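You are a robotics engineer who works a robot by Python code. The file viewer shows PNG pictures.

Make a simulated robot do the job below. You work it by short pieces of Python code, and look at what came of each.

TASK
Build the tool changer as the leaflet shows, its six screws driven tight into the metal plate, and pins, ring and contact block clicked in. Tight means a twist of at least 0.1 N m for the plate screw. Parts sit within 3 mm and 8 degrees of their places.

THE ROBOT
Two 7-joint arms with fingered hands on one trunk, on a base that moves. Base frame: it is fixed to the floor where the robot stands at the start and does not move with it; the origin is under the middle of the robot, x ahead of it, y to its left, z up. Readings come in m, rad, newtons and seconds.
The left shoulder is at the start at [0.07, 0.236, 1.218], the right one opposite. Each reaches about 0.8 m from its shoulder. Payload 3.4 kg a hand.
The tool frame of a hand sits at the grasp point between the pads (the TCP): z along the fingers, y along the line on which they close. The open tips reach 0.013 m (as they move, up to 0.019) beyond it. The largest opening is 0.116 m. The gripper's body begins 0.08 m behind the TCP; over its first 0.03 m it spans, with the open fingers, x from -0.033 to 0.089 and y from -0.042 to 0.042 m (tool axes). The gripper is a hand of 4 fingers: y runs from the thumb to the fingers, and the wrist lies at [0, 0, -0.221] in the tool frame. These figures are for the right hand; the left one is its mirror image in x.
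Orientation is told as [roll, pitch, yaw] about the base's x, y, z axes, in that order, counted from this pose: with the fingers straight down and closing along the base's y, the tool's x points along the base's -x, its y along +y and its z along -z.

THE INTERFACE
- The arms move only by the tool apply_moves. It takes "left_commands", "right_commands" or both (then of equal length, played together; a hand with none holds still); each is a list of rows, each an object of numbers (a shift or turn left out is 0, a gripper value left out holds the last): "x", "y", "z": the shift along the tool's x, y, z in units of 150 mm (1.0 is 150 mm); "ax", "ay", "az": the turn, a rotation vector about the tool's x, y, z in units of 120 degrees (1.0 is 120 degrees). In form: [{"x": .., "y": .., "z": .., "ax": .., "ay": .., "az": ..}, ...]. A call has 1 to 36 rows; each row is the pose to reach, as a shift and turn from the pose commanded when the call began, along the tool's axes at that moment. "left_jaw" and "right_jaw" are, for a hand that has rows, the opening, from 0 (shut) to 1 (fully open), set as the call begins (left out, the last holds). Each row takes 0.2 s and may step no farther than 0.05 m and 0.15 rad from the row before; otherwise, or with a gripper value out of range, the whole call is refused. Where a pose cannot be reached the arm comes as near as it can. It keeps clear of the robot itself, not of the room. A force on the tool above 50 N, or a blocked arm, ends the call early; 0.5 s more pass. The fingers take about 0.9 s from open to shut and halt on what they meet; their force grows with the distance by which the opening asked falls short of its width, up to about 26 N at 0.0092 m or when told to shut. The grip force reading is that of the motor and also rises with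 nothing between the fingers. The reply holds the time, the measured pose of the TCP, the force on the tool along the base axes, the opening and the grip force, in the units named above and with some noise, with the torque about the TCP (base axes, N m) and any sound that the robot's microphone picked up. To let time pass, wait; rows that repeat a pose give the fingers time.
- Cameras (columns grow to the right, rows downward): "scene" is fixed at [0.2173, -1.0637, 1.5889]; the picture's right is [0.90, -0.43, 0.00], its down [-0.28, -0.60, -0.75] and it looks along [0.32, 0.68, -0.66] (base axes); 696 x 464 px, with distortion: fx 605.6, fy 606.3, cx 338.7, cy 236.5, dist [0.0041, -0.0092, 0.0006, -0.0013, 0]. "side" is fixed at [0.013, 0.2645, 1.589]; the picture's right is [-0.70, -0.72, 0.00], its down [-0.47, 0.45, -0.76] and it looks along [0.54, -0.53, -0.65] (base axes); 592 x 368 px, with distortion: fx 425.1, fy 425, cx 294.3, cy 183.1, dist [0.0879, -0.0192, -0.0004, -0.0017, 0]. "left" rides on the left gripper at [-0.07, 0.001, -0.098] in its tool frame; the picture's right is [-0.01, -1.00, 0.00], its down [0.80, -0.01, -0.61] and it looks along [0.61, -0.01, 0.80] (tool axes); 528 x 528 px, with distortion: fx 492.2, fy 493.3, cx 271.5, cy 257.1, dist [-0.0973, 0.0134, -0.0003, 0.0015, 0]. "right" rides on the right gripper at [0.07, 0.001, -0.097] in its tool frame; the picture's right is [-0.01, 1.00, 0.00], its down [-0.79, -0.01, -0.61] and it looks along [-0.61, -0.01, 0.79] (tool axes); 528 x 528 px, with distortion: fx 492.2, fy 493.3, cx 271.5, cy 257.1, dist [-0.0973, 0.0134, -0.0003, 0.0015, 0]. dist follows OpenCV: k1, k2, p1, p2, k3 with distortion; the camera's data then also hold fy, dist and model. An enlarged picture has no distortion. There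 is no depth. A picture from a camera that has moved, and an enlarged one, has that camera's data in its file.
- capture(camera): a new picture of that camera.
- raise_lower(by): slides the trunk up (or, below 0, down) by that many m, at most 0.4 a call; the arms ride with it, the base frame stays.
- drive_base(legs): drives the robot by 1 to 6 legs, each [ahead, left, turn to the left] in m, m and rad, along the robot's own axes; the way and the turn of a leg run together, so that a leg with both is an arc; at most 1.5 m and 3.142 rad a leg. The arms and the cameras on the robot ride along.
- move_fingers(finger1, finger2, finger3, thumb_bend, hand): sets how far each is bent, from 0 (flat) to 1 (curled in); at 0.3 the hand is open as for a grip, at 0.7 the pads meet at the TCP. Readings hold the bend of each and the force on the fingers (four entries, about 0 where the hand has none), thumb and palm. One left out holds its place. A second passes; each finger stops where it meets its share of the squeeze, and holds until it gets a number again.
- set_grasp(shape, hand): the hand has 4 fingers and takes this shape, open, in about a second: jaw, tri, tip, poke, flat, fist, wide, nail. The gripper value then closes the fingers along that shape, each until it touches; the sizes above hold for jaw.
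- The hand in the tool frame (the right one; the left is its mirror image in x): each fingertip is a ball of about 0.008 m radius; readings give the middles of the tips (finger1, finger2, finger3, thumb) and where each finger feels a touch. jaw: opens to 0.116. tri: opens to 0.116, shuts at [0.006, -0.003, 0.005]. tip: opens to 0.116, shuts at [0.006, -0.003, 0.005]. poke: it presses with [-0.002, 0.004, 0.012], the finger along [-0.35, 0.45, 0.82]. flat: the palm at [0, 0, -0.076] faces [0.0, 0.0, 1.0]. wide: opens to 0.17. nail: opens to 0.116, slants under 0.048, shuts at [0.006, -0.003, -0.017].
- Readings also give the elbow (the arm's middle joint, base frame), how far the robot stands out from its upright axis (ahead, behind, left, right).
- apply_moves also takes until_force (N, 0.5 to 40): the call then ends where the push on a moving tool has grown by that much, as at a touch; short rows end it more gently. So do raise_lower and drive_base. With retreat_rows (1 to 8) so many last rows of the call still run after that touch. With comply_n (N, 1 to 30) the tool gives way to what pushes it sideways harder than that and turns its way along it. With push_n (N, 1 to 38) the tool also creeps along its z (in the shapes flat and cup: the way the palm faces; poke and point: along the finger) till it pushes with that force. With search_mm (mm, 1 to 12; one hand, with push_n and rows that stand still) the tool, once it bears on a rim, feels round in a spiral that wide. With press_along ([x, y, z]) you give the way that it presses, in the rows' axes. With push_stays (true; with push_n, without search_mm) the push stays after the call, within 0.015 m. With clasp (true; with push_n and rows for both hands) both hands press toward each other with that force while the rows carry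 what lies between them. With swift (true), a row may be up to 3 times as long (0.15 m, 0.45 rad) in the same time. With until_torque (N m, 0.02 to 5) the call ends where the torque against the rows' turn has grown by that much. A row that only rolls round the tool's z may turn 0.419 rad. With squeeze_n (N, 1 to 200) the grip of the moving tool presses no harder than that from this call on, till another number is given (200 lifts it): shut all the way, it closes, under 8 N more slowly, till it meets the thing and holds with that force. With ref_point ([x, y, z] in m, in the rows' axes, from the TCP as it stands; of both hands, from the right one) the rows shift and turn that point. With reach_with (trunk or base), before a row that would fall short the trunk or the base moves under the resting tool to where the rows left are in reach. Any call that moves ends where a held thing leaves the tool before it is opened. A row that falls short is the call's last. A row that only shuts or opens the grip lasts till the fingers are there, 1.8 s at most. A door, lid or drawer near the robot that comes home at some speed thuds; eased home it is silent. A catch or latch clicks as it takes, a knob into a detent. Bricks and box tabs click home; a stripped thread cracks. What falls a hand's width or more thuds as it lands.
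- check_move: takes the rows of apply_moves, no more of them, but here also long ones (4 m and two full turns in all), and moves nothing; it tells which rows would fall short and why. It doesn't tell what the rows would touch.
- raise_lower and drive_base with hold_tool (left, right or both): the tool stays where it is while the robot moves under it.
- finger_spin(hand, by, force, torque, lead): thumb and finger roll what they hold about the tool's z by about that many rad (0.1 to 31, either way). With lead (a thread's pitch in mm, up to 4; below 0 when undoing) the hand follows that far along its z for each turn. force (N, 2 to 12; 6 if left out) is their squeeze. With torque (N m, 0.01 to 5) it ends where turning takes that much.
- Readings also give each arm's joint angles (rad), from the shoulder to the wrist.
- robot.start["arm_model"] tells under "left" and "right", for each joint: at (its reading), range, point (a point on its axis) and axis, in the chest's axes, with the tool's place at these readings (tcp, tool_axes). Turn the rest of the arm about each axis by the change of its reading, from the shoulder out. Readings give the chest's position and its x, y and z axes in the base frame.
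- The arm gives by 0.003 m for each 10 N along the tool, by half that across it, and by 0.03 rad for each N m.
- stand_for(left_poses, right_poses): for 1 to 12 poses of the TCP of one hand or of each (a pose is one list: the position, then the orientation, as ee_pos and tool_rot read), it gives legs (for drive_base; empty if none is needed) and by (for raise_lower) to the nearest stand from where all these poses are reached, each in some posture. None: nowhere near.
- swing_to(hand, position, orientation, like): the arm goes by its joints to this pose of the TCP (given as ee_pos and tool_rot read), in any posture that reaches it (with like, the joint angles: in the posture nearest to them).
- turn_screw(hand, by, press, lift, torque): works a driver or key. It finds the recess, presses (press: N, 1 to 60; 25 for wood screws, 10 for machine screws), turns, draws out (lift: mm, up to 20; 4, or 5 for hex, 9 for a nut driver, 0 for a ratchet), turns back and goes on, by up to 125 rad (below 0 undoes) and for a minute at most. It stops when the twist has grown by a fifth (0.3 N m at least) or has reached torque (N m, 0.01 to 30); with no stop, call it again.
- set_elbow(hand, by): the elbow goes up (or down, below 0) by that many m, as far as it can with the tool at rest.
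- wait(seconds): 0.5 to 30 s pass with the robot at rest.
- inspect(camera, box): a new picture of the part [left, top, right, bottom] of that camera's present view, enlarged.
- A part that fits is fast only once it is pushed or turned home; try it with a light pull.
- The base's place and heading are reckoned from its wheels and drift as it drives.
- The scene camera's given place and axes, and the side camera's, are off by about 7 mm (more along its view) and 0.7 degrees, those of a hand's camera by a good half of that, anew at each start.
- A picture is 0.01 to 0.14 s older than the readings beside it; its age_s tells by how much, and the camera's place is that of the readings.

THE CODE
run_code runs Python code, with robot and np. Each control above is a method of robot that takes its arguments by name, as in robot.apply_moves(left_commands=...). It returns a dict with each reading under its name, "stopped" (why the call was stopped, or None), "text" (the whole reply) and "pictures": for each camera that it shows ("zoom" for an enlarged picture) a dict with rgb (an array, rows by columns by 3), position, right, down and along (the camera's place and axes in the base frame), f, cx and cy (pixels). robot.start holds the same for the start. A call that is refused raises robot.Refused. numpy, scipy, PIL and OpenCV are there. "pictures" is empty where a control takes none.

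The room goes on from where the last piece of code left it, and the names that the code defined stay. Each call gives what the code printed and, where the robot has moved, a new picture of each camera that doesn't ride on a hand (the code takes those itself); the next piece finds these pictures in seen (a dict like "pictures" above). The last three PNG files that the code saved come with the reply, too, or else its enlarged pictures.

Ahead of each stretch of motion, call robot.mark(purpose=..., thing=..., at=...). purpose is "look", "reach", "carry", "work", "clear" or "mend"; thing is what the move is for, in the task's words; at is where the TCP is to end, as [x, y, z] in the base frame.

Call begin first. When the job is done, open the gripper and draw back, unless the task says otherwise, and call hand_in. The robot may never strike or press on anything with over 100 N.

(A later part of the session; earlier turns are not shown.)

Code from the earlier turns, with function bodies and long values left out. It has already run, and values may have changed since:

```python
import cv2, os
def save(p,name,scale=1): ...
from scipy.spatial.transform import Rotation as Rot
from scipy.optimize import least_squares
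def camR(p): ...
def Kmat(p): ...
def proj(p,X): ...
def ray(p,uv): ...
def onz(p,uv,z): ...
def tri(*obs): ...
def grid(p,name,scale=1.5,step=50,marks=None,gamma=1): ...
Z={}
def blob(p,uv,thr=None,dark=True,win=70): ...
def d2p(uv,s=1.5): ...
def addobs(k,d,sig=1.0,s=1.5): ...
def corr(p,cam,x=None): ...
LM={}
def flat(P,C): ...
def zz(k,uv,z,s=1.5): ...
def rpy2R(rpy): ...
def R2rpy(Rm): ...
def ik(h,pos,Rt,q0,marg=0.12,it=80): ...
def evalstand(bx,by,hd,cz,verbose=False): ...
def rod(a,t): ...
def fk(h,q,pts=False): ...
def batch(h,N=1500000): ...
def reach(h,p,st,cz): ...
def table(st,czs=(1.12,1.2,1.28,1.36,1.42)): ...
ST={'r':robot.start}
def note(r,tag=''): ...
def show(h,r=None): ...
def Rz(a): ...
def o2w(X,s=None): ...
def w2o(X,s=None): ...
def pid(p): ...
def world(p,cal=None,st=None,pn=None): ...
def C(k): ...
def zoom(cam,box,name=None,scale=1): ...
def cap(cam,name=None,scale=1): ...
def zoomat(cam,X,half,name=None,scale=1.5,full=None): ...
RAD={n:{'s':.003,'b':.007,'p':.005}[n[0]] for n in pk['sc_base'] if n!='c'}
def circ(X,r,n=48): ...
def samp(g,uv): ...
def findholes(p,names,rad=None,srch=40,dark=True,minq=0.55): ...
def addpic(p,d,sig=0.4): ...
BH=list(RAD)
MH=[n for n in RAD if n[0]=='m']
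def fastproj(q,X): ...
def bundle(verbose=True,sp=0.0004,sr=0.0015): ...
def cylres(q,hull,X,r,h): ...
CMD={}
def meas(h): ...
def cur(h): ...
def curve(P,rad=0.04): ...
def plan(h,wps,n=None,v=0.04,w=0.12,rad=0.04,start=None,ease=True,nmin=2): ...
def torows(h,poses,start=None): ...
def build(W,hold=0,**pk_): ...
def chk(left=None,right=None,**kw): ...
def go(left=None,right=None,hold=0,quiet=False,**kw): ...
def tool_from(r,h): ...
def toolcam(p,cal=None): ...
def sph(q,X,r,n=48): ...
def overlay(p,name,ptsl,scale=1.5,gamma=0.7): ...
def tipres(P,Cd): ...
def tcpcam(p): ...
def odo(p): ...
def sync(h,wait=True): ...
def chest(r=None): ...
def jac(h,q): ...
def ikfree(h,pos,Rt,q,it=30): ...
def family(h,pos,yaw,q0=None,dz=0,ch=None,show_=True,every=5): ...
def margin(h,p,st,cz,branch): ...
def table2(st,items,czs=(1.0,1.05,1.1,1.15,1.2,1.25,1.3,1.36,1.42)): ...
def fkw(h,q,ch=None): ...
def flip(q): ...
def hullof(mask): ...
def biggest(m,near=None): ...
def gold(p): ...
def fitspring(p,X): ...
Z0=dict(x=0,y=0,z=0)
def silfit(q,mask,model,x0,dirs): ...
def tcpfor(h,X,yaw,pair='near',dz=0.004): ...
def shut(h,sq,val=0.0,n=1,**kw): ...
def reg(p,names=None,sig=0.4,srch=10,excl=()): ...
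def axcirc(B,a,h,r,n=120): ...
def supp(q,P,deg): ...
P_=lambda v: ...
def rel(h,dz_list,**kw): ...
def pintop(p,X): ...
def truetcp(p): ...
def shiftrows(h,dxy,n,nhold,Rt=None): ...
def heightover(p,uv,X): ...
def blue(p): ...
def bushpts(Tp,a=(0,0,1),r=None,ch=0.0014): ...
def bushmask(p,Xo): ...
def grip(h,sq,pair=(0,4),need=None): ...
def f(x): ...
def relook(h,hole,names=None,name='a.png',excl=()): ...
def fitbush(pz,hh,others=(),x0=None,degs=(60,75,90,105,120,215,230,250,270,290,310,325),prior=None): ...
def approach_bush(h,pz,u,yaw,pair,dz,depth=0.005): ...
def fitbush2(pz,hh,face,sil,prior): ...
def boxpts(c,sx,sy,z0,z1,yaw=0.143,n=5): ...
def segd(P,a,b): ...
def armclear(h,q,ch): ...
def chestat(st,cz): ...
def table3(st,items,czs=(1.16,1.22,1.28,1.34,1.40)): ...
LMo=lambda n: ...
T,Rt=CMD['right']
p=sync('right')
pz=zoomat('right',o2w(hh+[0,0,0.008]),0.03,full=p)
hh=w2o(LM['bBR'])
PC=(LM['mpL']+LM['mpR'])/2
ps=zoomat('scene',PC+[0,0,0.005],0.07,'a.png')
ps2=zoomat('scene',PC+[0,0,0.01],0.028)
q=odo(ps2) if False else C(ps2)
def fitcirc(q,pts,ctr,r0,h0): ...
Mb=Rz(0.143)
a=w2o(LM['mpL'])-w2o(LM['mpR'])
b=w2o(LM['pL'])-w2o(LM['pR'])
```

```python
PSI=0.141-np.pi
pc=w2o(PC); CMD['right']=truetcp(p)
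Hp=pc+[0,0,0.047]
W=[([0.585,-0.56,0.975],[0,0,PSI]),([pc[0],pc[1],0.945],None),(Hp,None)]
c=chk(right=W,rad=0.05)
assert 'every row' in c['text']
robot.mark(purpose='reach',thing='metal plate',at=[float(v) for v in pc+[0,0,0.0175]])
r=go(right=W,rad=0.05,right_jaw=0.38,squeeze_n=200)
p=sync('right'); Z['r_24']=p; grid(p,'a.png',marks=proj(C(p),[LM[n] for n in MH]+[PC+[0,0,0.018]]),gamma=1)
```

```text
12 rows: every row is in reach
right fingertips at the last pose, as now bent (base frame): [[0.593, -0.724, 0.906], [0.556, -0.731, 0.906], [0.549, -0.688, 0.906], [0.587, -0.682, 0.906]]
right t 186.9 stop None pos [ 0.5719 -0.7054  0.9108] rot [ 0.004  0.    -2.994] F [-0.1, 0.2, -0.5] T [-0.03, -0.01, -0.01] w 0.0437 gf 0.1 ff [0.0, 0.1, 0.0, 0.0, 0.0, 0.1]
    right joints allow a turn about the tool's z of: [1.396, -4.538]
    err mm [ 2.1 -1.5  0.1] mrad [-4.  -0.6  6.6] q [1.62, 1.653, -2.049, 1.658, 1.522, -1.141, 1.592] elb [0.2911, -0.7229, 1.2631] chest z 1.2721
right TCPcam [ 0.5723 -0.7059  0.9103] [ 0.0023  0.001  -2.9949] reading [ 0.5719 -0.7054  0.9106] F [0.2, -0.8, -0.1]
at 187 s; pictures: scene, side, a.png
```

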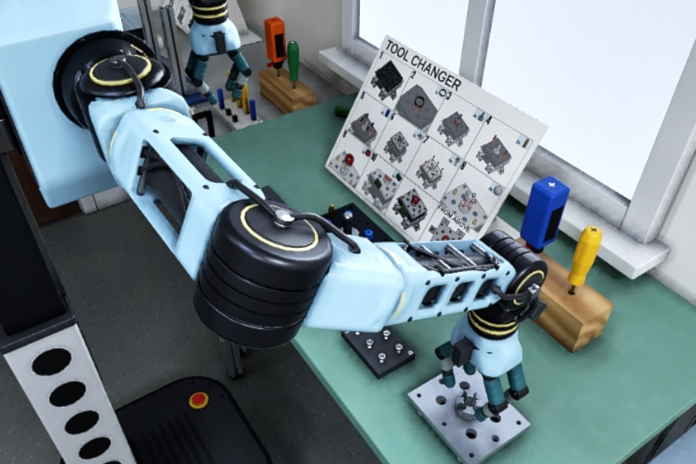

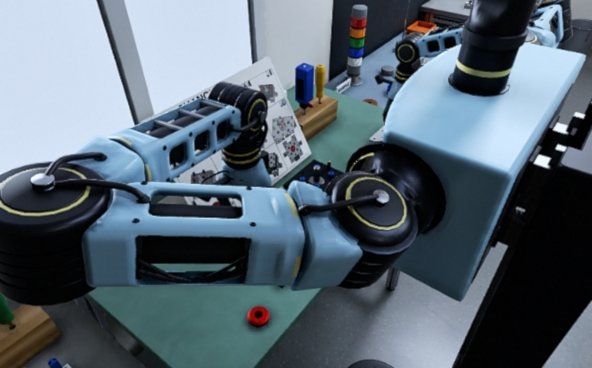

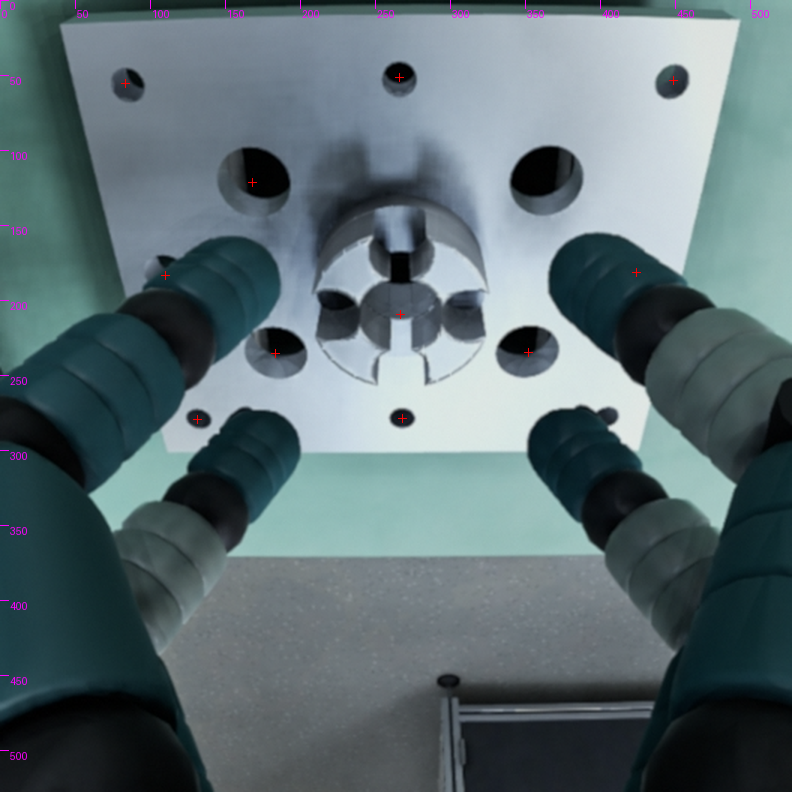

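```python
d=reg(p,MH,srch=6); bundle(False,sp=0.0007); CMD['right']=truetcp(p)
PC=np.mean([LM[n] for n in ['msBL','msFL','msBR','mpR','mpL']],0)
# rigid fit of the hole pattern
PAT={'sBL':(43,54),'sBM':(43,0),'sBR':(43,-54),'sFL':(-43,54),'sFM':(-43,0),'sFR':(-43,-54),'bBL':(22,31),'bBR':(22,-31),'bFL':(-22,31),'bFR':(-22,-31),'pL':(0,54),'pR':(0,-54)}
def patfit(D):
    A=np.array([PAT[n] for n in D])/1000; B=np.array([D[n] for n in D])
    s=least_squares(lambda x:((A@Rz(x[2])[:2,:2].T+x[:2])-B[:,:2]).ravel(),[*B[:,:2].mean(0),0.14]); return np.r_[s.x[:2],B[:,2].mean()],s.x[2],np.abs(s.fun).max()
pc,pyaw,e=patfit({n[1:]:w2o(LM[n]) for n in MH}); print(pc,pyaw,e)
bc,byaw,e=patfit({n:w2o(LM[n]) for n in BH}); print(bc,byaw,e)
print(CMD['right'][0])
G=pc+[0,0,0.0175]
r=go(right=[(G,[0,0,pyaw-np.pi])],v=0.012,until_force=5); Tc=CMD['right']
p=sync('right'); Z['r_25']=p; grid(p,'a.png',marks=proj(C(p),[LM[n] for n in MH]+[o2w(pc+[0,0,0.018])]),gamma=1)
ps=zoomat('scene',o2w(pc+[0,0,0.01]),0.05,'b.png')
```

```text
right ['mbBL', 'mbFL', 'mbFR', 'msBL', 'msBM', 'msBR', 'msFL', 'msFM']
[ 0.5696 -0.7039  0.8637] 0.1399815181113009 0.00021034148044030143
[ 0.5588 -0.3413  0.9078] 0.14016631151733042 0.00011842209539447701
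[ 0.5726 -0.7059  0.911 ]
right t 189.2 stop None pos [ 0.5687 -0.7055  0.8819] rot [ 0.004 -0.002 -3.005] F [-0.5, 1.2, 0.1] T [-0.01, 0.01, 0.03] w 0.0437 gf 0.0 ff [0.0, 0.1, 0.1, 0.0, 0.1, 0.0]
    right joints allow a turn about the tool's z of: [1.396, -4.538]
    err mm [-0.9 -1.6  0.7] mrad [-4.2  1.4 -3.4] q [1.56, 1.606, -2.094, 1.618, 1.539, -1.037, 1.606] elb [0.3024, -0.7193, 1.2578] chest z 1.2721
right TCPcam [ 0.5687 -0.7055  0.881 ] [ 0.0007 -0.0024 -3.0043] reading [ 0.5688 -0.7055  0.882 ] F [0.4, -0.3, 0.8]
at 190 s; pictures: scene, side, a.png, b.png
```

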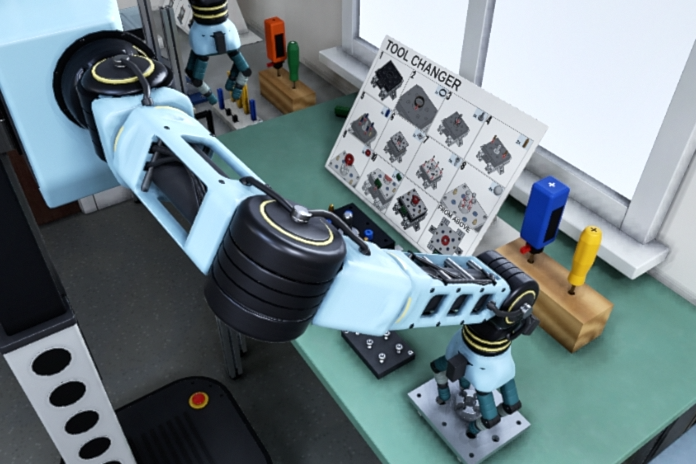

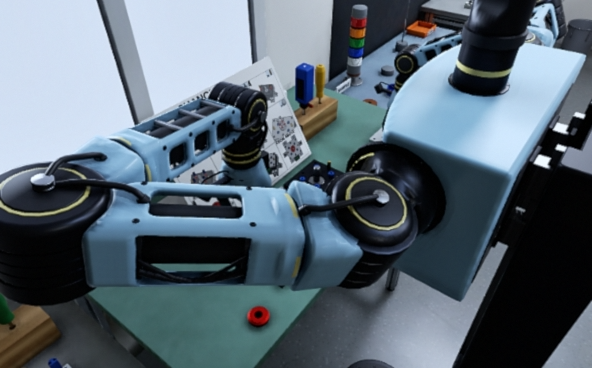

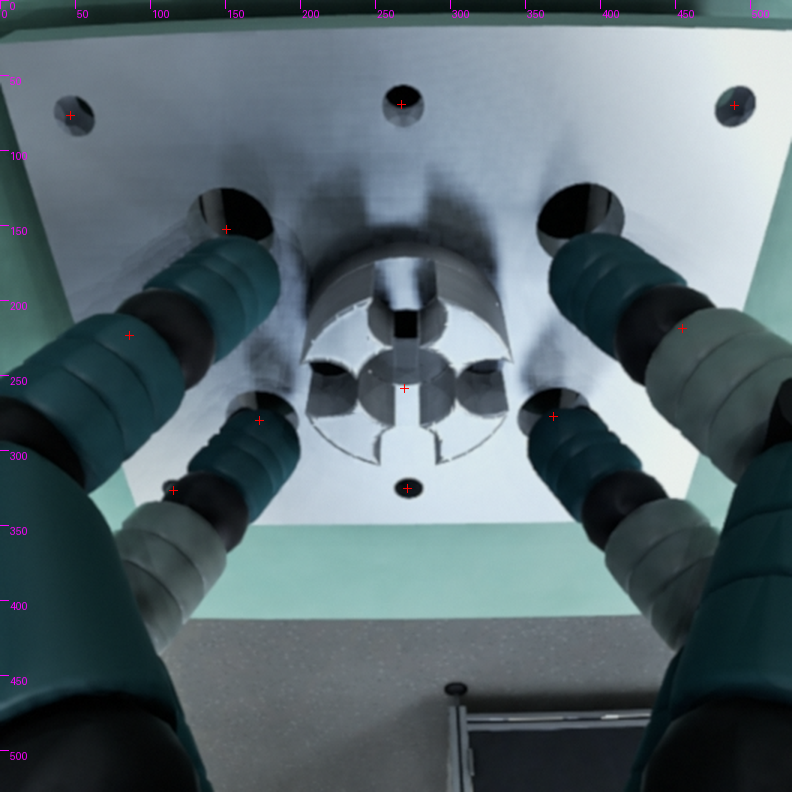

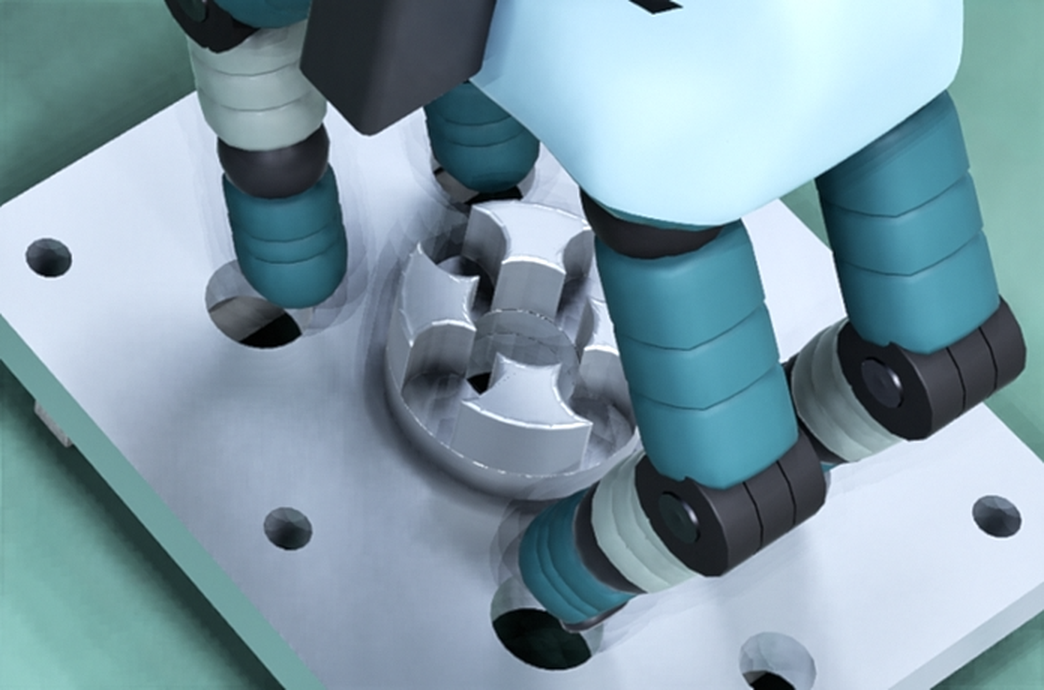

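```python
d=reg(p,MH,srch=6); bundle(False,sp=0.0007); T,Rt=truetcp(p); CMD['right']=(T,Rt); print(T,G-T)
dd=(G-T)[:2]*0.8
r=note(robot.apply_moves(right_commands=shiftrows('right',dd,2,2),right_jaw=0.0,squeeze_n=200)); CMD['right']=None; show('right'); print(r['right_fingertips'])
p=sync('right'); show('right'); print(ST['r']['right_fingertips']); Z['r_26']=p; grid(p,'a.png',marks=proj(C(p),[LM[n] for n in MH]+[o2w(pc+[0,0,0.018])]),gamma=1)
```

```text
right ['msBL', 'msBR', 'msFM']
[ 0.5689 -0.7053  0.8814] [ 0.0007  0.0014 -0.0003]
right t 192.6 stop None pos [ 0.5691 -0.7035  0.8817] rot [ 0.004 -0.002 -3.005] F [0.1, 0.3, -0.6] T [0.01, -0.03, -0.01] w 0.0167 gf 18.4 ff [19.6, 18.0, 19.5, 0.1, 17.2, 0.0]
    right joints allow a turn about the tool's z of: [1.396, -4.538]
[[0.0194, 0.0115, 0.0041], [-0.019, 0.0143, 0.0037], [-0.0204, -0.0156, 0.0045], [0.0198, -0.012, 0.003]]
right TCPcam [ 0.569  -0.7038  0.8832] [ 0.0006 -0.0039 -3.0044] reading [ 0.5692 -0.7035  0.8818] F [-0.5, 0.1, -0.2]
right t 193.1 stop None pos [ 0.5692 -0.7035  0.8818] rot [ 0.004  0.    -3.005] F [-0.5, 0.1, -0.2] T [0.03, 0.02, -0.02] w 0.0167 gf 18.4 ff [19.7, 18.0, 19.5, 0.1, 17.2, 0.1]
[[0.0194, 0.0115, 0.0041], [-0.019, 0.0143, 0.0037], [-0.0204, -0.0156, 0.0045], [0.0198, -0.012, 0.003]]
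at 193 s; pictures: scene, side, a.png
```

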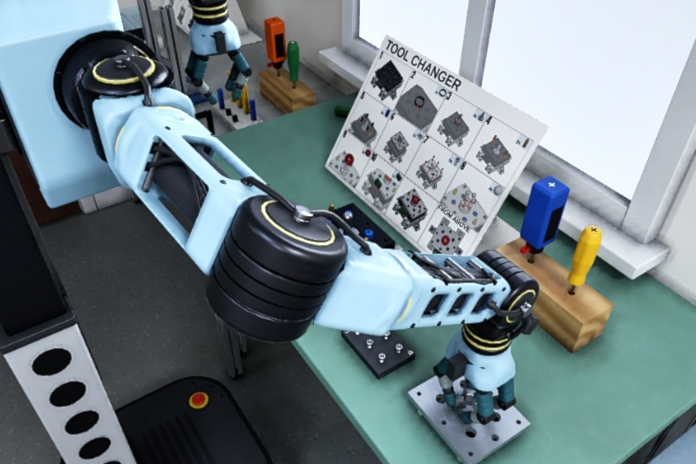

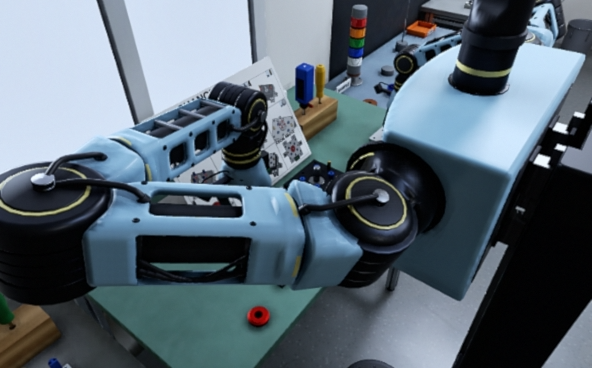

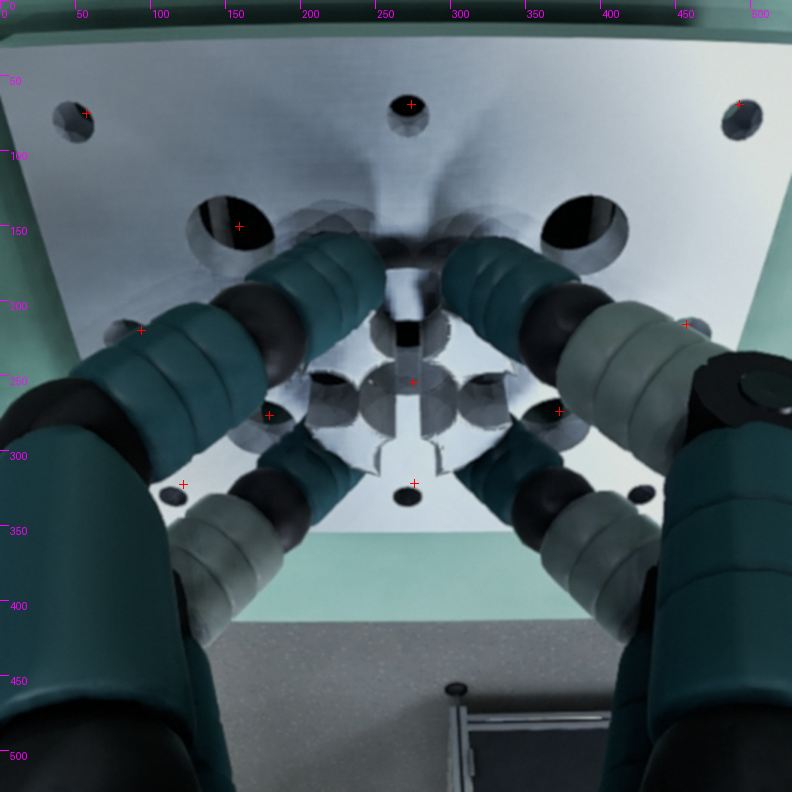

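```python
def platepose(p,x0=None,names=None,verbose=True):
    """plate (top face centre, rotation) in the tool frame, from its holes"""
    q=toolcam(p); g=cv2.GaussianBlur(np.sqrt(p['rgb'].astype(np.float32).mean(2)+2),(0,0),0.9)
    x=np.array(x0 if x0 is not None else [0,0,0.017,0,0,0],float)
    names=names or ['sBL','sBM','sBR','sFL','sFM','sFR','bBL','bBR']
    M0=np.diag([1,-1,-1.])   # plate axes in the tool frame (camera on the back side)
    def pts(x,n,r=None):
        P=circ([PAT[n][0]/1000,PAT[n][1]/1000,0],r or RAD['m'+n] if 'm'+n in RAD else RAD[n]*1.03,40)
        return (P@M0.T)@Rot.from_rotvec(x[3:]).as_matrix().T+x[:3]
    return q,pts
def platefit(p,D,x0=None):
    q=toolcam(p); M0=np.diag([1,-1,-1.])
    A=np.array([[*PAT[n],0] for n in D])/1000@M0.T; U=np.array([D[n] for n in D])
    s=least_squares(lambda x:(proj(q,A@Rot.from_rotvec(x[3:]).as_matrix().T+x[:3])-U).ravel(),x0 if x0 is not None else [0,0,0.017,0,0,0],x_scale=1e-3)
    print('plate in tool mm',np.round(s.x[:3]*1000,2),'mrad',np.round(s.x[3:]*1000,1),'res',np.abs(s.fun).max().round(2)); return s.x
def blobs(p,D,R):
    """refine the centres of dark holes on the bright plate by their outer rim"""
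    g=cv2.GaussianBlur(p['rgb'].astype(np.float32).mean(2),(0,0),0.7); out={}
    for n,c in D.items():
        c=np.array(c,float); r=R[n]
        for it in range(2):
            t=np.linspace(0,2*np.pi,60,endpoint=False); N=np.c_[np.cos(t),np.sin(t)]; ts=np.arange(0.5*r,1.45*r,0.25)
            pr=np.array([samp(g,c+s*N) for s in ts]).T; bg=pr[:,-4:].mean(1,keepdims=True); lo=pr.min(1,keepdims=True)
            P=[]
            for i in range(60):
                dg=np.gradient(pr[i]); ok=np.where((dg>0.25*dg.max())&(dg>=np.roll(dg,1))&(dg>=np.roll(dg,-1))&(dg>0.5))[0]
                if len(ok): P.append(c+ts[ok[-1]]*N[i])
            P=np.array(P,np.float32)
            for k in range(3):
                (cx,cy),(a,b),th=cv2.fitEllipse(P); Q=(P-[cx,cy])@Rz(np.radians(th))[:2,:2]; e=(np.hypot(Q[:,0]/(a/2),Q[:,1]/(b/2))-1)*r; P=P[np.abs(e)<max(0.5,np.percentile(np.abs(e),80))]
            c=np.array([cx,cy])
        out[n]=c
    return out
PR={'sBL':13.5,'sBM':13.5,'sBR':13.5,'sFL':8.5,'sFM':8.5,'sFR':8.5,'bBL':28,'bBR':28}
D0={k:d2p(v) for k,v in {'sBL':(73,121),'sBM':(408,115),'sBR':(742,119),'sFL':(173,496),'sFM':(407,496),'sFR':(641,494),'bBR':(585,234)}.items()}
D1=blobs(p,D0,PR); print({k:np.round(D1[k]-D0[k],1) for k in D0}); xp=platefit(p,D1)
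T,Rt=CMD['right']
robot.mark(purpose='carry',thing='metal plate',at=[float(v) for v in bc+[0,0,0.0275]])
r=go(right=[(T+[0,0,0.03],None)],v=0.01); Tc=CMD['right']
p=sync('right'); show('right'); print(ST['r']['right_fingertips']); grid(p,'a.png')
D1=blobs(p,D1,PR); xp=platefit(p,D1)
```

```text
{'sBL': array([-0.1,  0.5]), 'sBM': array([-0.3,  0.4]), 'sBR': array([-0.3,  0.5]), 'sFL': array([-0.2,  0.1]), 'sFM': array([-0.1,  0.3]), 'sFR': array([ 0.5, -0.1]), 'bBR': array([-0.2,  0.3])}
plate in tool mm [ 0.17 -0.94 15.61] mrad [7.4 8.7 9.6] res 0.71
right t 194.9 stop None pos [ 0.5692 -0.7016  0.9127] rot [ 0.004  0.    -3.005] F [-0.1, 0.7, -5.0] T [0.0, -0.03, 0.01] w 0.0168 gf 26.0 ff [30.1, 29.0, 30.0, 0.0, 28.8, 0.0]
    right joints allow a turn about the tool's z of: [1.396, -4.538]
    err mm [ 0.2  2.2 -0.5] mrad [-2.8 -4.3 -0.6] q [1.592, 1.667, -2.018, 1.686, 1.511, -1.147, 1.616] elb [0.2869, -0.7212, 1.2596] chest z 1.2736
right TCPcam [ 0.5702 -0.7019  0.9119] [ 0.0005 -0.0028 -3.0031] reading [ 0.5688 -0.7032  0.9121] F [-1.1, 0.6, -2.7]
right t 195.4 stop None pos [ 0.5688 -0.7032  0.9121] rot [ 0.004  0.    -3.005] F [-1.1, 0.6, -2.7] T [0.01, -0.01, 0.01] w 0.0168 gf 26.0 ff [30.1, 29.0, 29.9, 0.1, 28.9, 0.0]
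[[0.0194, 0.0115, 0.0041], [-0.0186, 0.0125, 0.0029], [-0.0187, -0.0149, 0.0048], [0.0206, -0.0107, 0.002]]
plate in tool mm [ 0.34 -1.11 15.36] mrad [ 7.9 10.6 18.1] res 0.86
at 195 s; pictures: scene, side, a.png
```

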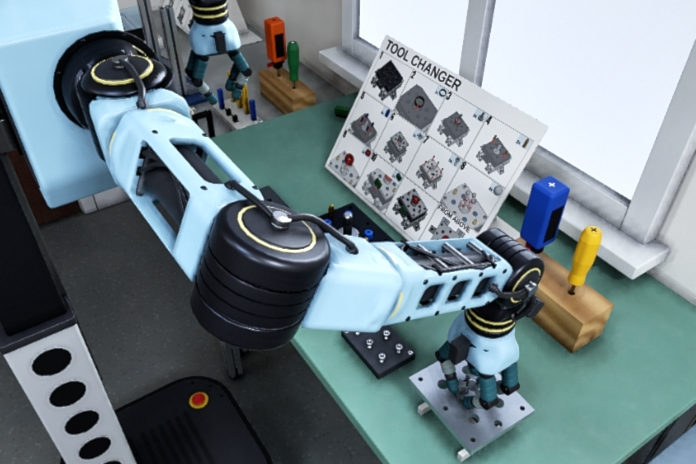

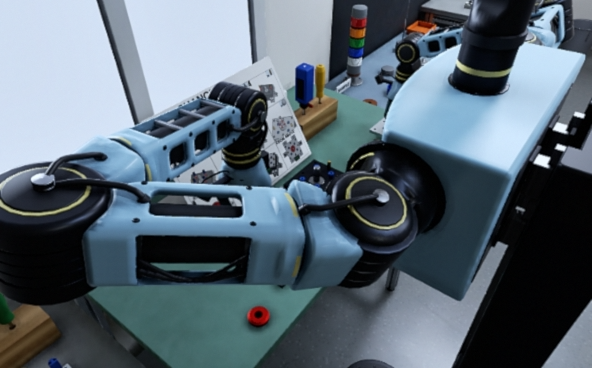

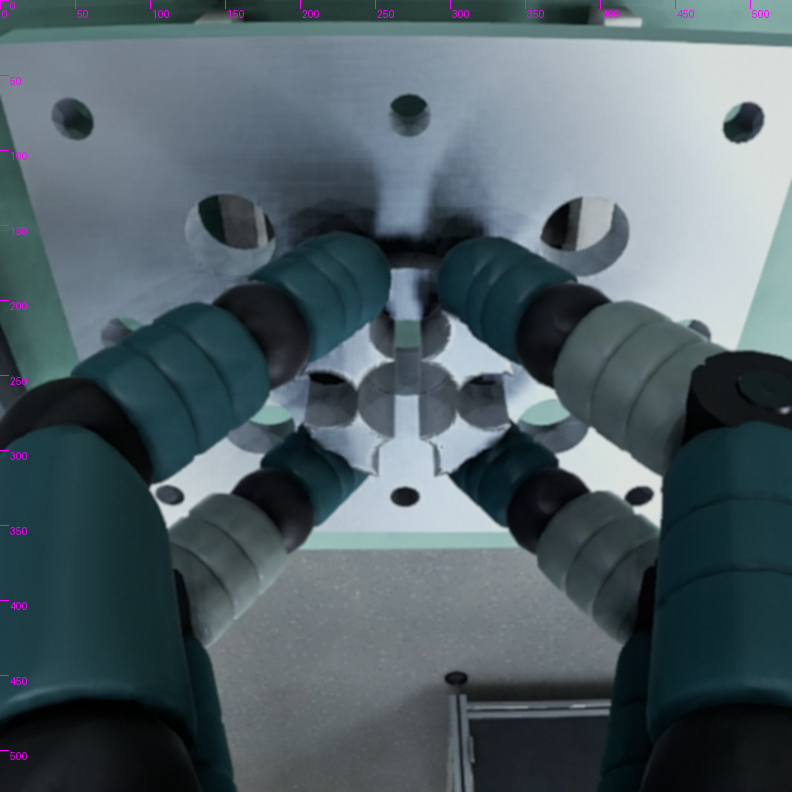

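```python
M0=np.diag([1,-1,-1.])
def tcp_for_plate(xp,ctr,yaw):
    Rp=Rot.from_rotvec(xp[3:]).as_matrix()@M0; Rt=Rz(yaw)@Rp.T
    return np.array(ctr)-Rt@xp[:3],Rt
rod=w2o(LM['rodTop']); print(rod-bc)
Th,Rh=tcp_for_plate(xp,bc+[0,0,0.040+0.006+0.010],byaw); print(Th,R2rpy(Rh))
rp=list(R2rpy(Rh))
W=[([0.569,-0.66,0.965],None),([0.564,-0.52,1.003],rp),([Th[0],Th[1],1.003],None),(Th,None)]
c=chk(right=W,rad=0.03,v=0.035)
assert 'every row' in c['text']
r=go(right=W,rad=0.03,v=0.035); Tc=CMD['right']
p=sync('right'); Z['r_27']=p; show('right'); grid(p,'a.png',marks=proj(C(p),[LM[n] for n in ['rodTop','pinRtop','pinLtop']]))
D1=blobs(p,D1,PR); xp=platefit(p,D1)
ps=zoomat('scene',LM['c']+[0,0,0.035],0.06); grid(ps,'b.png')
pl=zoomat('left',LM['c']+[0,0,0.035],0.075); grid(pl,'c.png')
```

```text
[0.0002 0.0004 0.04  ]
[ 0.5587 -0.3423  0.9791] [ 0.0078 -0.0107 -2.9833]
14 rows: every row is in reach
right fingertips at the last pose, as now bent (base frame): [[0.578, -0.353, 0.974], [0.541, -0.359, 0.976], [0.537, -0.332, 0.974], [0.576, -0.33, 0.976]]
right t 198.8 stop None pos [ 0.5559 -0.3437  0.9784] rot [ 0.006 -0.01  -2.983] F [0.3, 1.7, -3.4] T [-0.01, 0.01, -0.01] w 0.0167 gf 26.4 ff [33.1, 32.9, 31.8, 0.0, 31.4, 0.0]
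    right joints allow a turn about the tool's z of: [0.175, -5.76]
    err mm [-2.8 -1.4 -0.7] mrad [ 1.9 -0.4  0.3] q [1.62, 0.925, -1.874, 2.115, 1.461, -1.34, 2.761] elb [0.4638, -0.6243, 1.2764] chest z 1.2758
right TCPcam [ 0.5561 -0.3443  0.9789] [ 0.0041 -0.0126 -2.9823] reading [ 0.5562 -0.3433  0.9786] F [0.7, 0.3, -3.8]
right t 199.3 stop None pos [ 0.5562 -0.3433  0.9786] rot [ 0.006 -0.012 -2.983] F [0.7, 0.3, -3.8] T [0.0, 0.02, -0.01] w 0.0167 gf 26.1 ff [33.2, 33.0, 31.7, 0.1, 31.3, 0.0]
plate in tool mm [ 0.49 -1.31 15.26] mrad [-1.5 11.  20. ] res 0.56
at 199 s; pictures: scene, side, a.png, b.png, c.png
```

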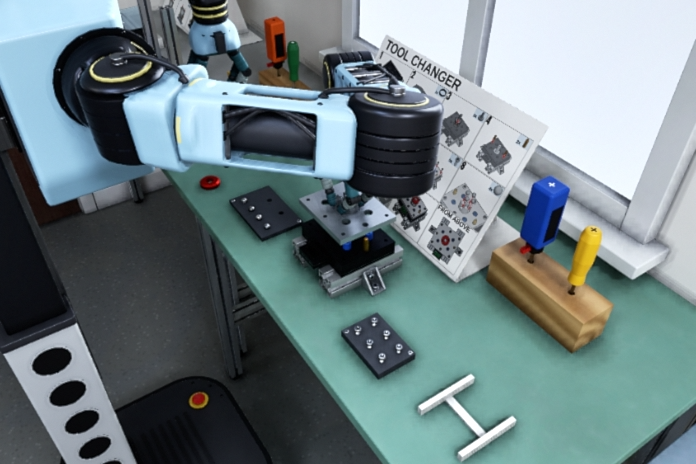

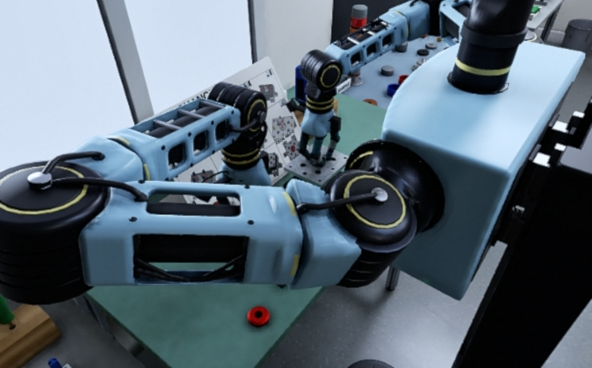

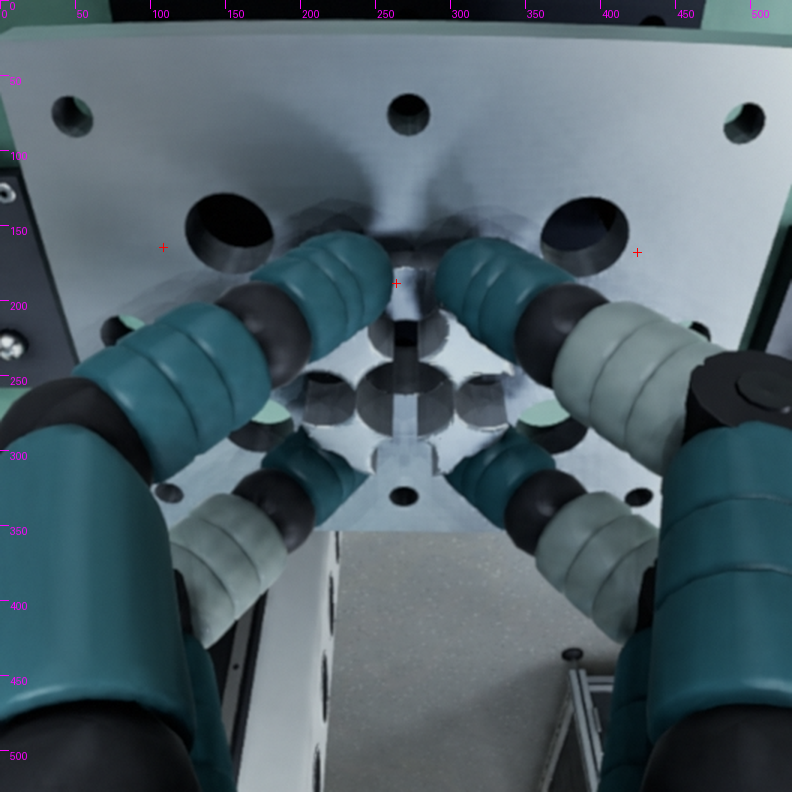

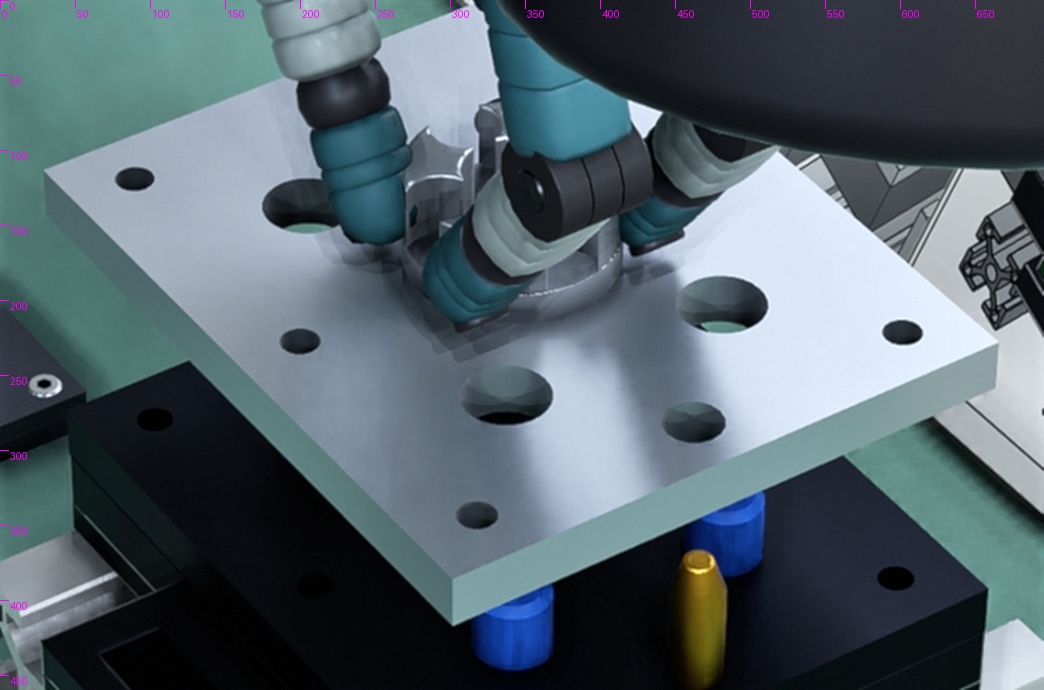

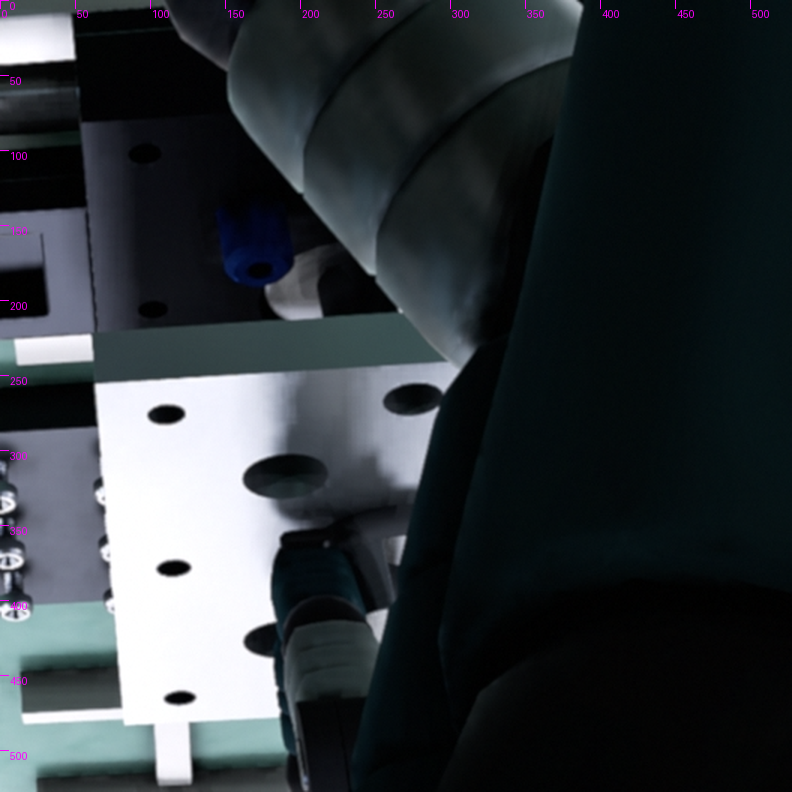

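```python
def localq(p,D):
    """camera in the odom frame, turned a little so that the given landmarks fall on their pixels"""
    q=odo(p); X=np.array([w2o(LM[n]) for n in D]); U=np.array([d2p(D[n]) for n in D])
    def mk(x):
        qq=dict(q); Rm=Rot.from_rotvec(x[0]*q['right']+x[1]*q['down']).as_matrix()
        for a in('right','down','along'): qq[a]=Rm@q[a]
        return qq
    s=least_squares(lambda x:(proj(mk(x),X)-U).ravel(),[0,0],x_scale=1e-3); print('local',np.round(s.x*1000,2),np.round(s.fun,1)); return mk(s.x)
def platew(views,x0):
    def f(x):
        Rm=Rot.from_rotvec([x[3],x[4],0]).as_matrix()@Rz(x[5])
        return np.concatenate([(proj(q,np.array([[*PAT[n],0] for n in D])/1000@Rm.T+x[:3])-np.array([d2p(D[n]) for n in D])).ravel() for q,D in views])
    s=least_squares(f,x0,x_scale=1e-3); print('plate-base mm',np.round(Rz(byaw).T@(s.x[:3]-bc)*1000,2),'tilt mrad',np.round(s.x[3:5]*1000,1),'yaw mrad',round((s.x[5]-byaw)*1000,1),'res',np.abs(s.fun).max().round(2)); return s.x
qs=localq(ps,{'sFL':(155,419),'sFM':(315,585),'sBR':(895,578)}); ql=localq(pl,{'sFL':(144,153),'sFM':(152,309)})
Ds={'sFL':(135,178),'sFM':(300,341),'sFR':(477,515),'bFR':(507,395),'pR':(694,422),'bBR':(722,304),'sBR':(902,332)}
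Dl={'sFL':(166,414),'sFM':(173,568),'sFR':(179,697),'bFL':(285,476),'pL':(413,399)}
x0=[*(bc+[0,0,0.055]),0,0,byaw]
platew([(qs,Ds)],x0); xw=platew([(qs,Ds),(ql,Dl)],x0)
T,Rt=CMD['right']; Pp=T+Rt@xp[:3]; Rp=Rt@Rot.from_rotvec(xp[3:]).as_matrix()@M0; print('by hand cam',Rz(byaw).T@(Pp-bc)*1000,Rot.from_matrix(Rp@Rz(-byaw)).as_rotvec()*1000)
print('thickness',[ (onz(qs,d2p(a),xw[2])) for a in [(453,578)]], least_squares(lambda z:proj(qs,onz(qs,d2p((453,578)),xw[2])-[0,0,z[0]])[0]-d2p((453,626)),[0.01]).x)
```

```text
local [0.01 0.03] [-0.2 -0.1 -0.1  0.1  0.3  0. ]
local [ 0.15 -0.77] [ 0.  -0.1 -0.   0.1]
plate-base mm [-2.42 -0.54 56.54] tilt mrad [-5.  -0.9] yaw mrad 0.3 res 0.52
plate-base mm [-2.05 -0.04 56.01] tilt mrad [-5.9 -1.1] yaw mrad -0.6 res 0.56
by hand cam [-2.7929 -1.3883 55.8565] [-5.8589  0.6134 -0.743 ]
thickness [array([ 0.5116, -0.4131,  0.9638])] [0.0104]
at 199 s; pictures: none, as the robot has not moved
```

```python
dxy=Rz(byaw)@np.array([0.0023,0.0005,0]); Rn=Rot.from_rotvec([0.0055,0,0]).as_matrix()@Rt; rp=list(R2rpy(Rn))
W=[(T+dxy+[0,0,-0.003],rp),(T+dxy+[0,0,-0.0185],None)]
robot.mark(purpose='carry',thing='metal plate',at=[float(v) for v in T+dxy+[0,0,-0.046]])
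r=go(right=W,rad=0.001,v=0.003,ease=False,until_force=4); Tc=CMD['right']
p=sync('right'); show('right'); grid(p,'a.png')
D1=blobs(p,D1,PR); xp=platefit(p,D1)
ps=zoomat('scene',LM['c']+[0,0,0.025],0.06); grid(ps,'b.png')
pl=zoomat('left',LM['c']+[0,0,0.025],0.075); grid(pl,'c.png')
```

```text
right t 202.0 stop None pos [ 0.5599 -0.3448  0.9594] rot [ 0.002 -0.008 -2.982] F [-1.1, 0.1, -3.7] T [0.0, 0.02, 0.03] w 0.0167 gf 26.4 ff [33.6, 33.5, 32.4, 0.0, 31.7, 0.0]
    right joints allow a turn about the tool's z of: [0.175, -5.76]
    err mm [ 1.6 -1.3 -1. ] mrad [-2.7 -4.2  0.2] q [1.576, 0.916, -1.888, 2.084, 1.421, -1.299, 2.749] elb [0.4612, -0.621, 1.2694] chest z 1.2758
right TCPcam [ 0.5586 -0.3427  0.9595] [-0.0016 -0.0093 -2.9815] reading [ 0.56   -0.3446  0.9594] F [0.2, 0.7, -3.8]
right t 202.6 stop None pos [ 0.56   -0.3446  0.9594] rot [ 0.002 -0.008 -2.982] F [0.2, 0.7, -3.8] T [-0.03, -0.02, 0.01] w 0.0167 gf 25.4 ff [33.6, 33.8, 32.3, 0.0, 31.7, 0.0]
plate in tool mm [ 0.48 -1.33 15.24] mrad [-2.7 10.  20.8] res 0.58
at 203 s; pictures: scene, side, a.png, b.png, c.png
```

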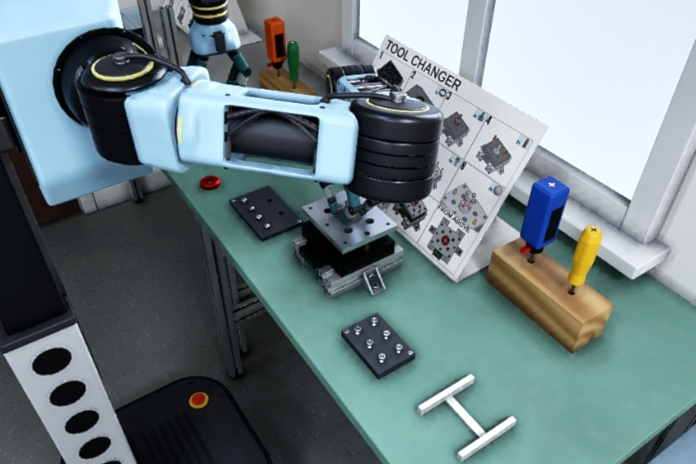

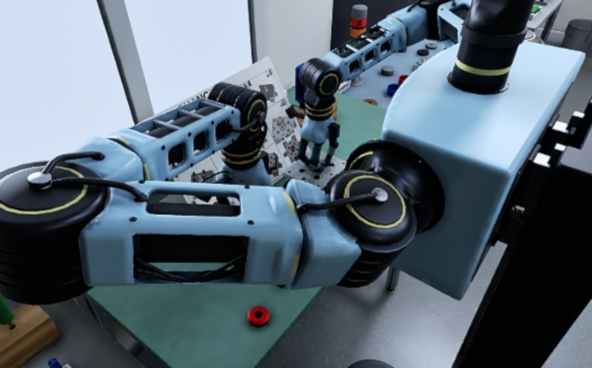

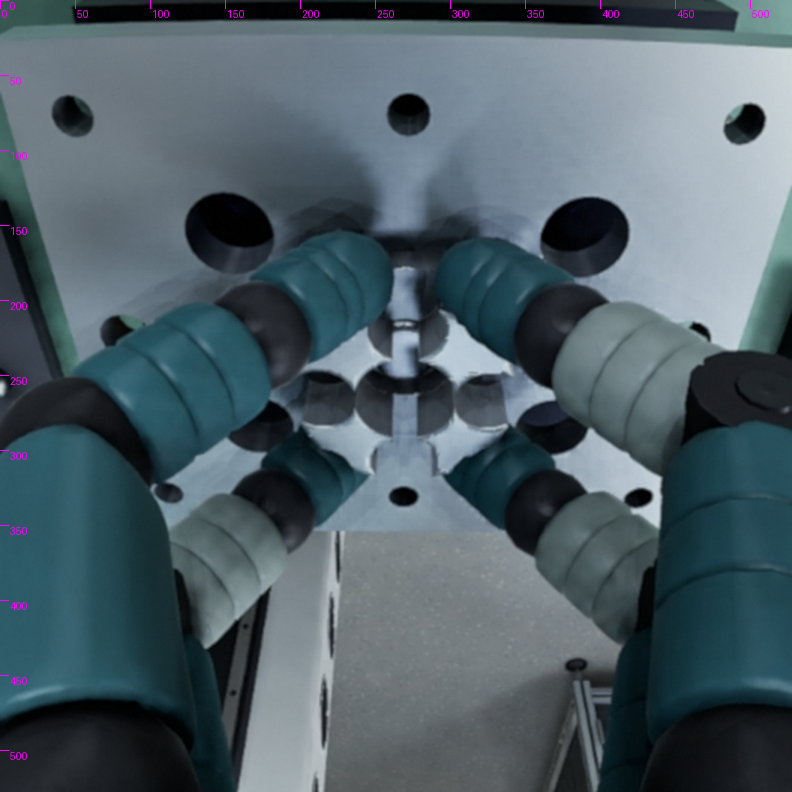

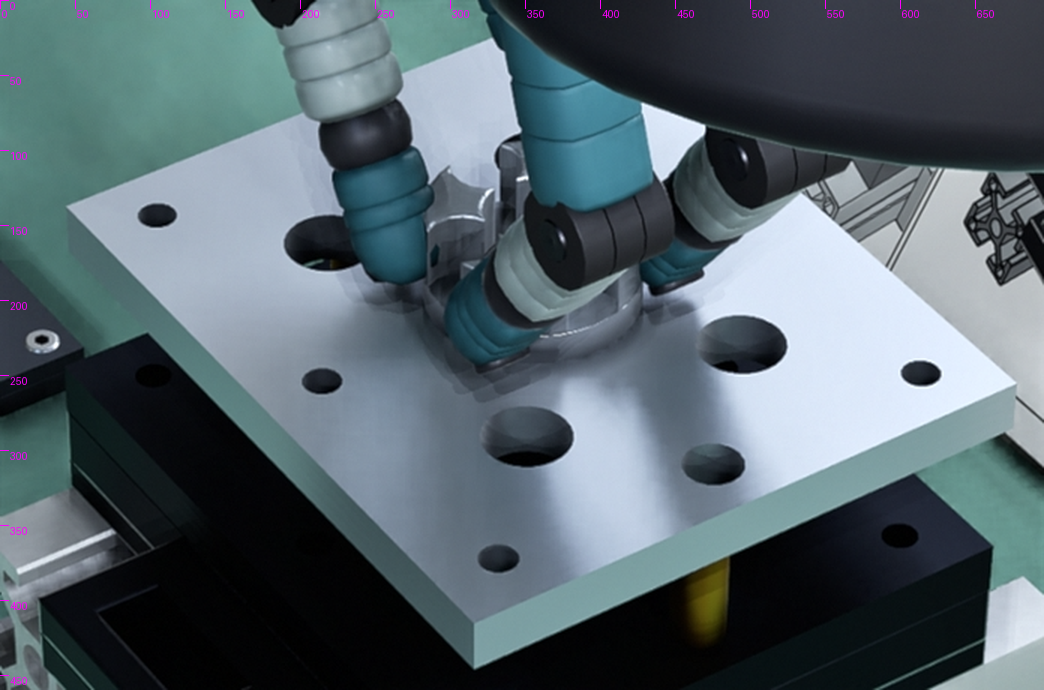

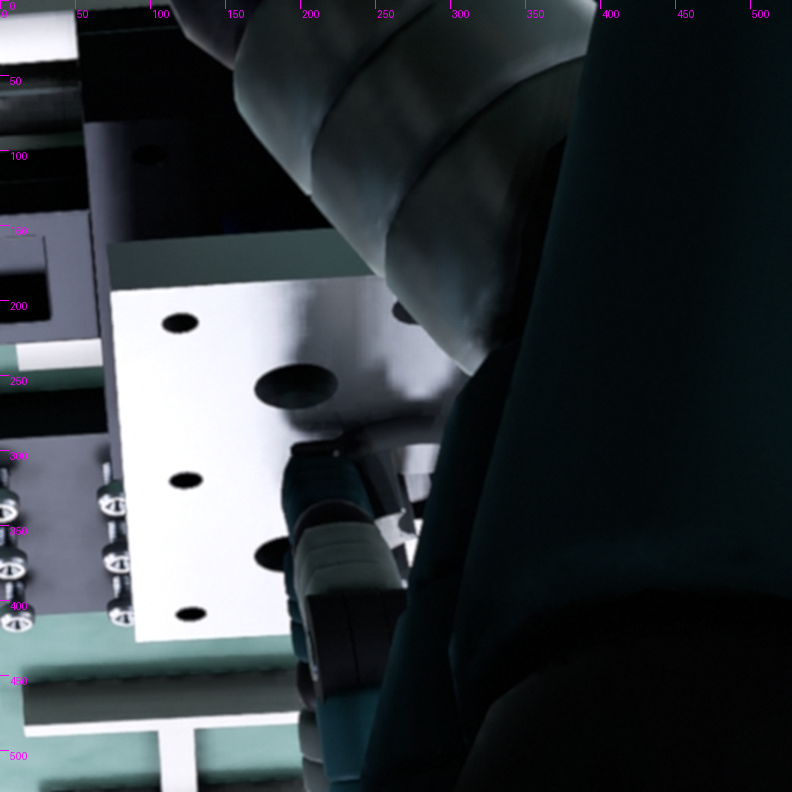

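```python
qs=localq(ps,{'sFL':(153,376),'sBR':(899,535)}); ql=localq(pl,{'sFL':(148,154)})
Ds={'sFL':(157,215),'sFM':(322,380),'sFR':(498,558),'bFR':(527,436),'pR':(713,464),'bBR':(741,344),'sBR':(921,373)}
Dl={'sFL':(180,322),'sFM':(185,480),'sFR':(191,614),'bFL':(296,386)}
x0=[*(bc+[0,0,0.037]),0,0,byaw]
platew([(qs,Ds)],x0); xw=platew([(qs,Ds),(ql,Dl)],x0)
T,Rt=CMD['right']; Pp=T+Rt@xp[:3]; Rp=Rt@Rot.from_rotvec(xp[3:]).as_matrix()@M0; print('by hand cam',Rz(byaw).T@(Pp-bc)*1000,Rot.from_matrix(Rp@Rz(-byaw)).as_rotvec()*1000)
```

```text
local [0.12 0.01] [-0.  -0.4  0.   0.4]
local [ 0.05 -0.51] [0. 0.]
plate-base mm [ 0.62 -2.33 38.08] tilt mrad [-1.4 -1.2] yaw mrad -1.8 res 0.36
plate-base mm [ 1.68 -0.84 36.55] tilt mrad [-1.7 -1.1] yaw mrad -2.0 res 0.79
by hand cam [-0.0124 -0.0087 36.4543] [-1.0347 -0.9178 -0.8535]
at 203 s; pictures: none, as the robot has not moved
```

```python
dxy=Rz(byaw)@np.array([-0.0011,0.0008,0])
W=[(T+dxy+[0,0,-0.003],None),(T+dxy+[0,0,-0.0295],None)]
r=go(right=W,rad=0.001,v=0.0028,ease=False,until_force=8)
p=sync('right'); show('right'); grid(p,'a.png')
D1=blobs(p,D1,PR); xp=platefit(p,D1)
ps=zoomat('scene',LM['c']+[0,0,0.01],0.06); grid(ps,'b.png',gamma=0.7)
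pl=zoomat('left',LM['c']+[0,0,0.01],0.075); grid(pl,'c.png',gamma=0.7)
```

```text
right t 205.5 stop None pos [ 0.5587 -0.3434  0.933 ] rot [ 0.    -0.007 -2.981] F [-1.6, -3.6, 3.3] T [-0.15, -0.09, -0.11] w 0.0119 gf 26.1 ff [23.4, 23.3, 27.3, 0.0, 20.4, 0.0]
    right joints allow a turn about the tool's z of: [0.175, -5.76]
    err mm [ 1.3 -1.4  3. ] mrad [-1.3 -2.5  0.5] q [1.517, 0.892, -1.911, 2.049, 1.363, -1.25, 2.756] elb [0.4676, -0.614, 1.2557] chest z 1.276
right TCPcam [ 0.5603 -0.3423  0.9336] [-0.0047 -0.0103 -2.9809] reading [ 0.5589 -0.3438  0.9335] F [0.0, -2.6, -1.0]
right t 206.0 stop stopped (right hand): the force on the tool passed its limit at 64 N (the readings are from after the stop); the commanded pose is now the measured one pos [ 0.5589 -0.3438  0.9335] rot [-0.003 -0.013 -2.98 ] F [0.0, -2.6, -1.0] T [0.06, 0.12, 0.08] w 0.0106 gf 26.3 ff [22.9, 29.0, 33.2, 0.0, 26.7, 0.0]
    stops so far: 1, the hardest at 64 N | stopped (right hand): the force on the tool passed its limit at 64 N (the readings are from after the stop); the commanded pose is now the measured one
plate in tool mm [ 1.3  -3.21 16.38] mrad [-101.9   76.1   22. ] res 17.62
at 206 s; hardest force stop 64 N; pictures: scene, side, a.png, b.png, c.png
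```

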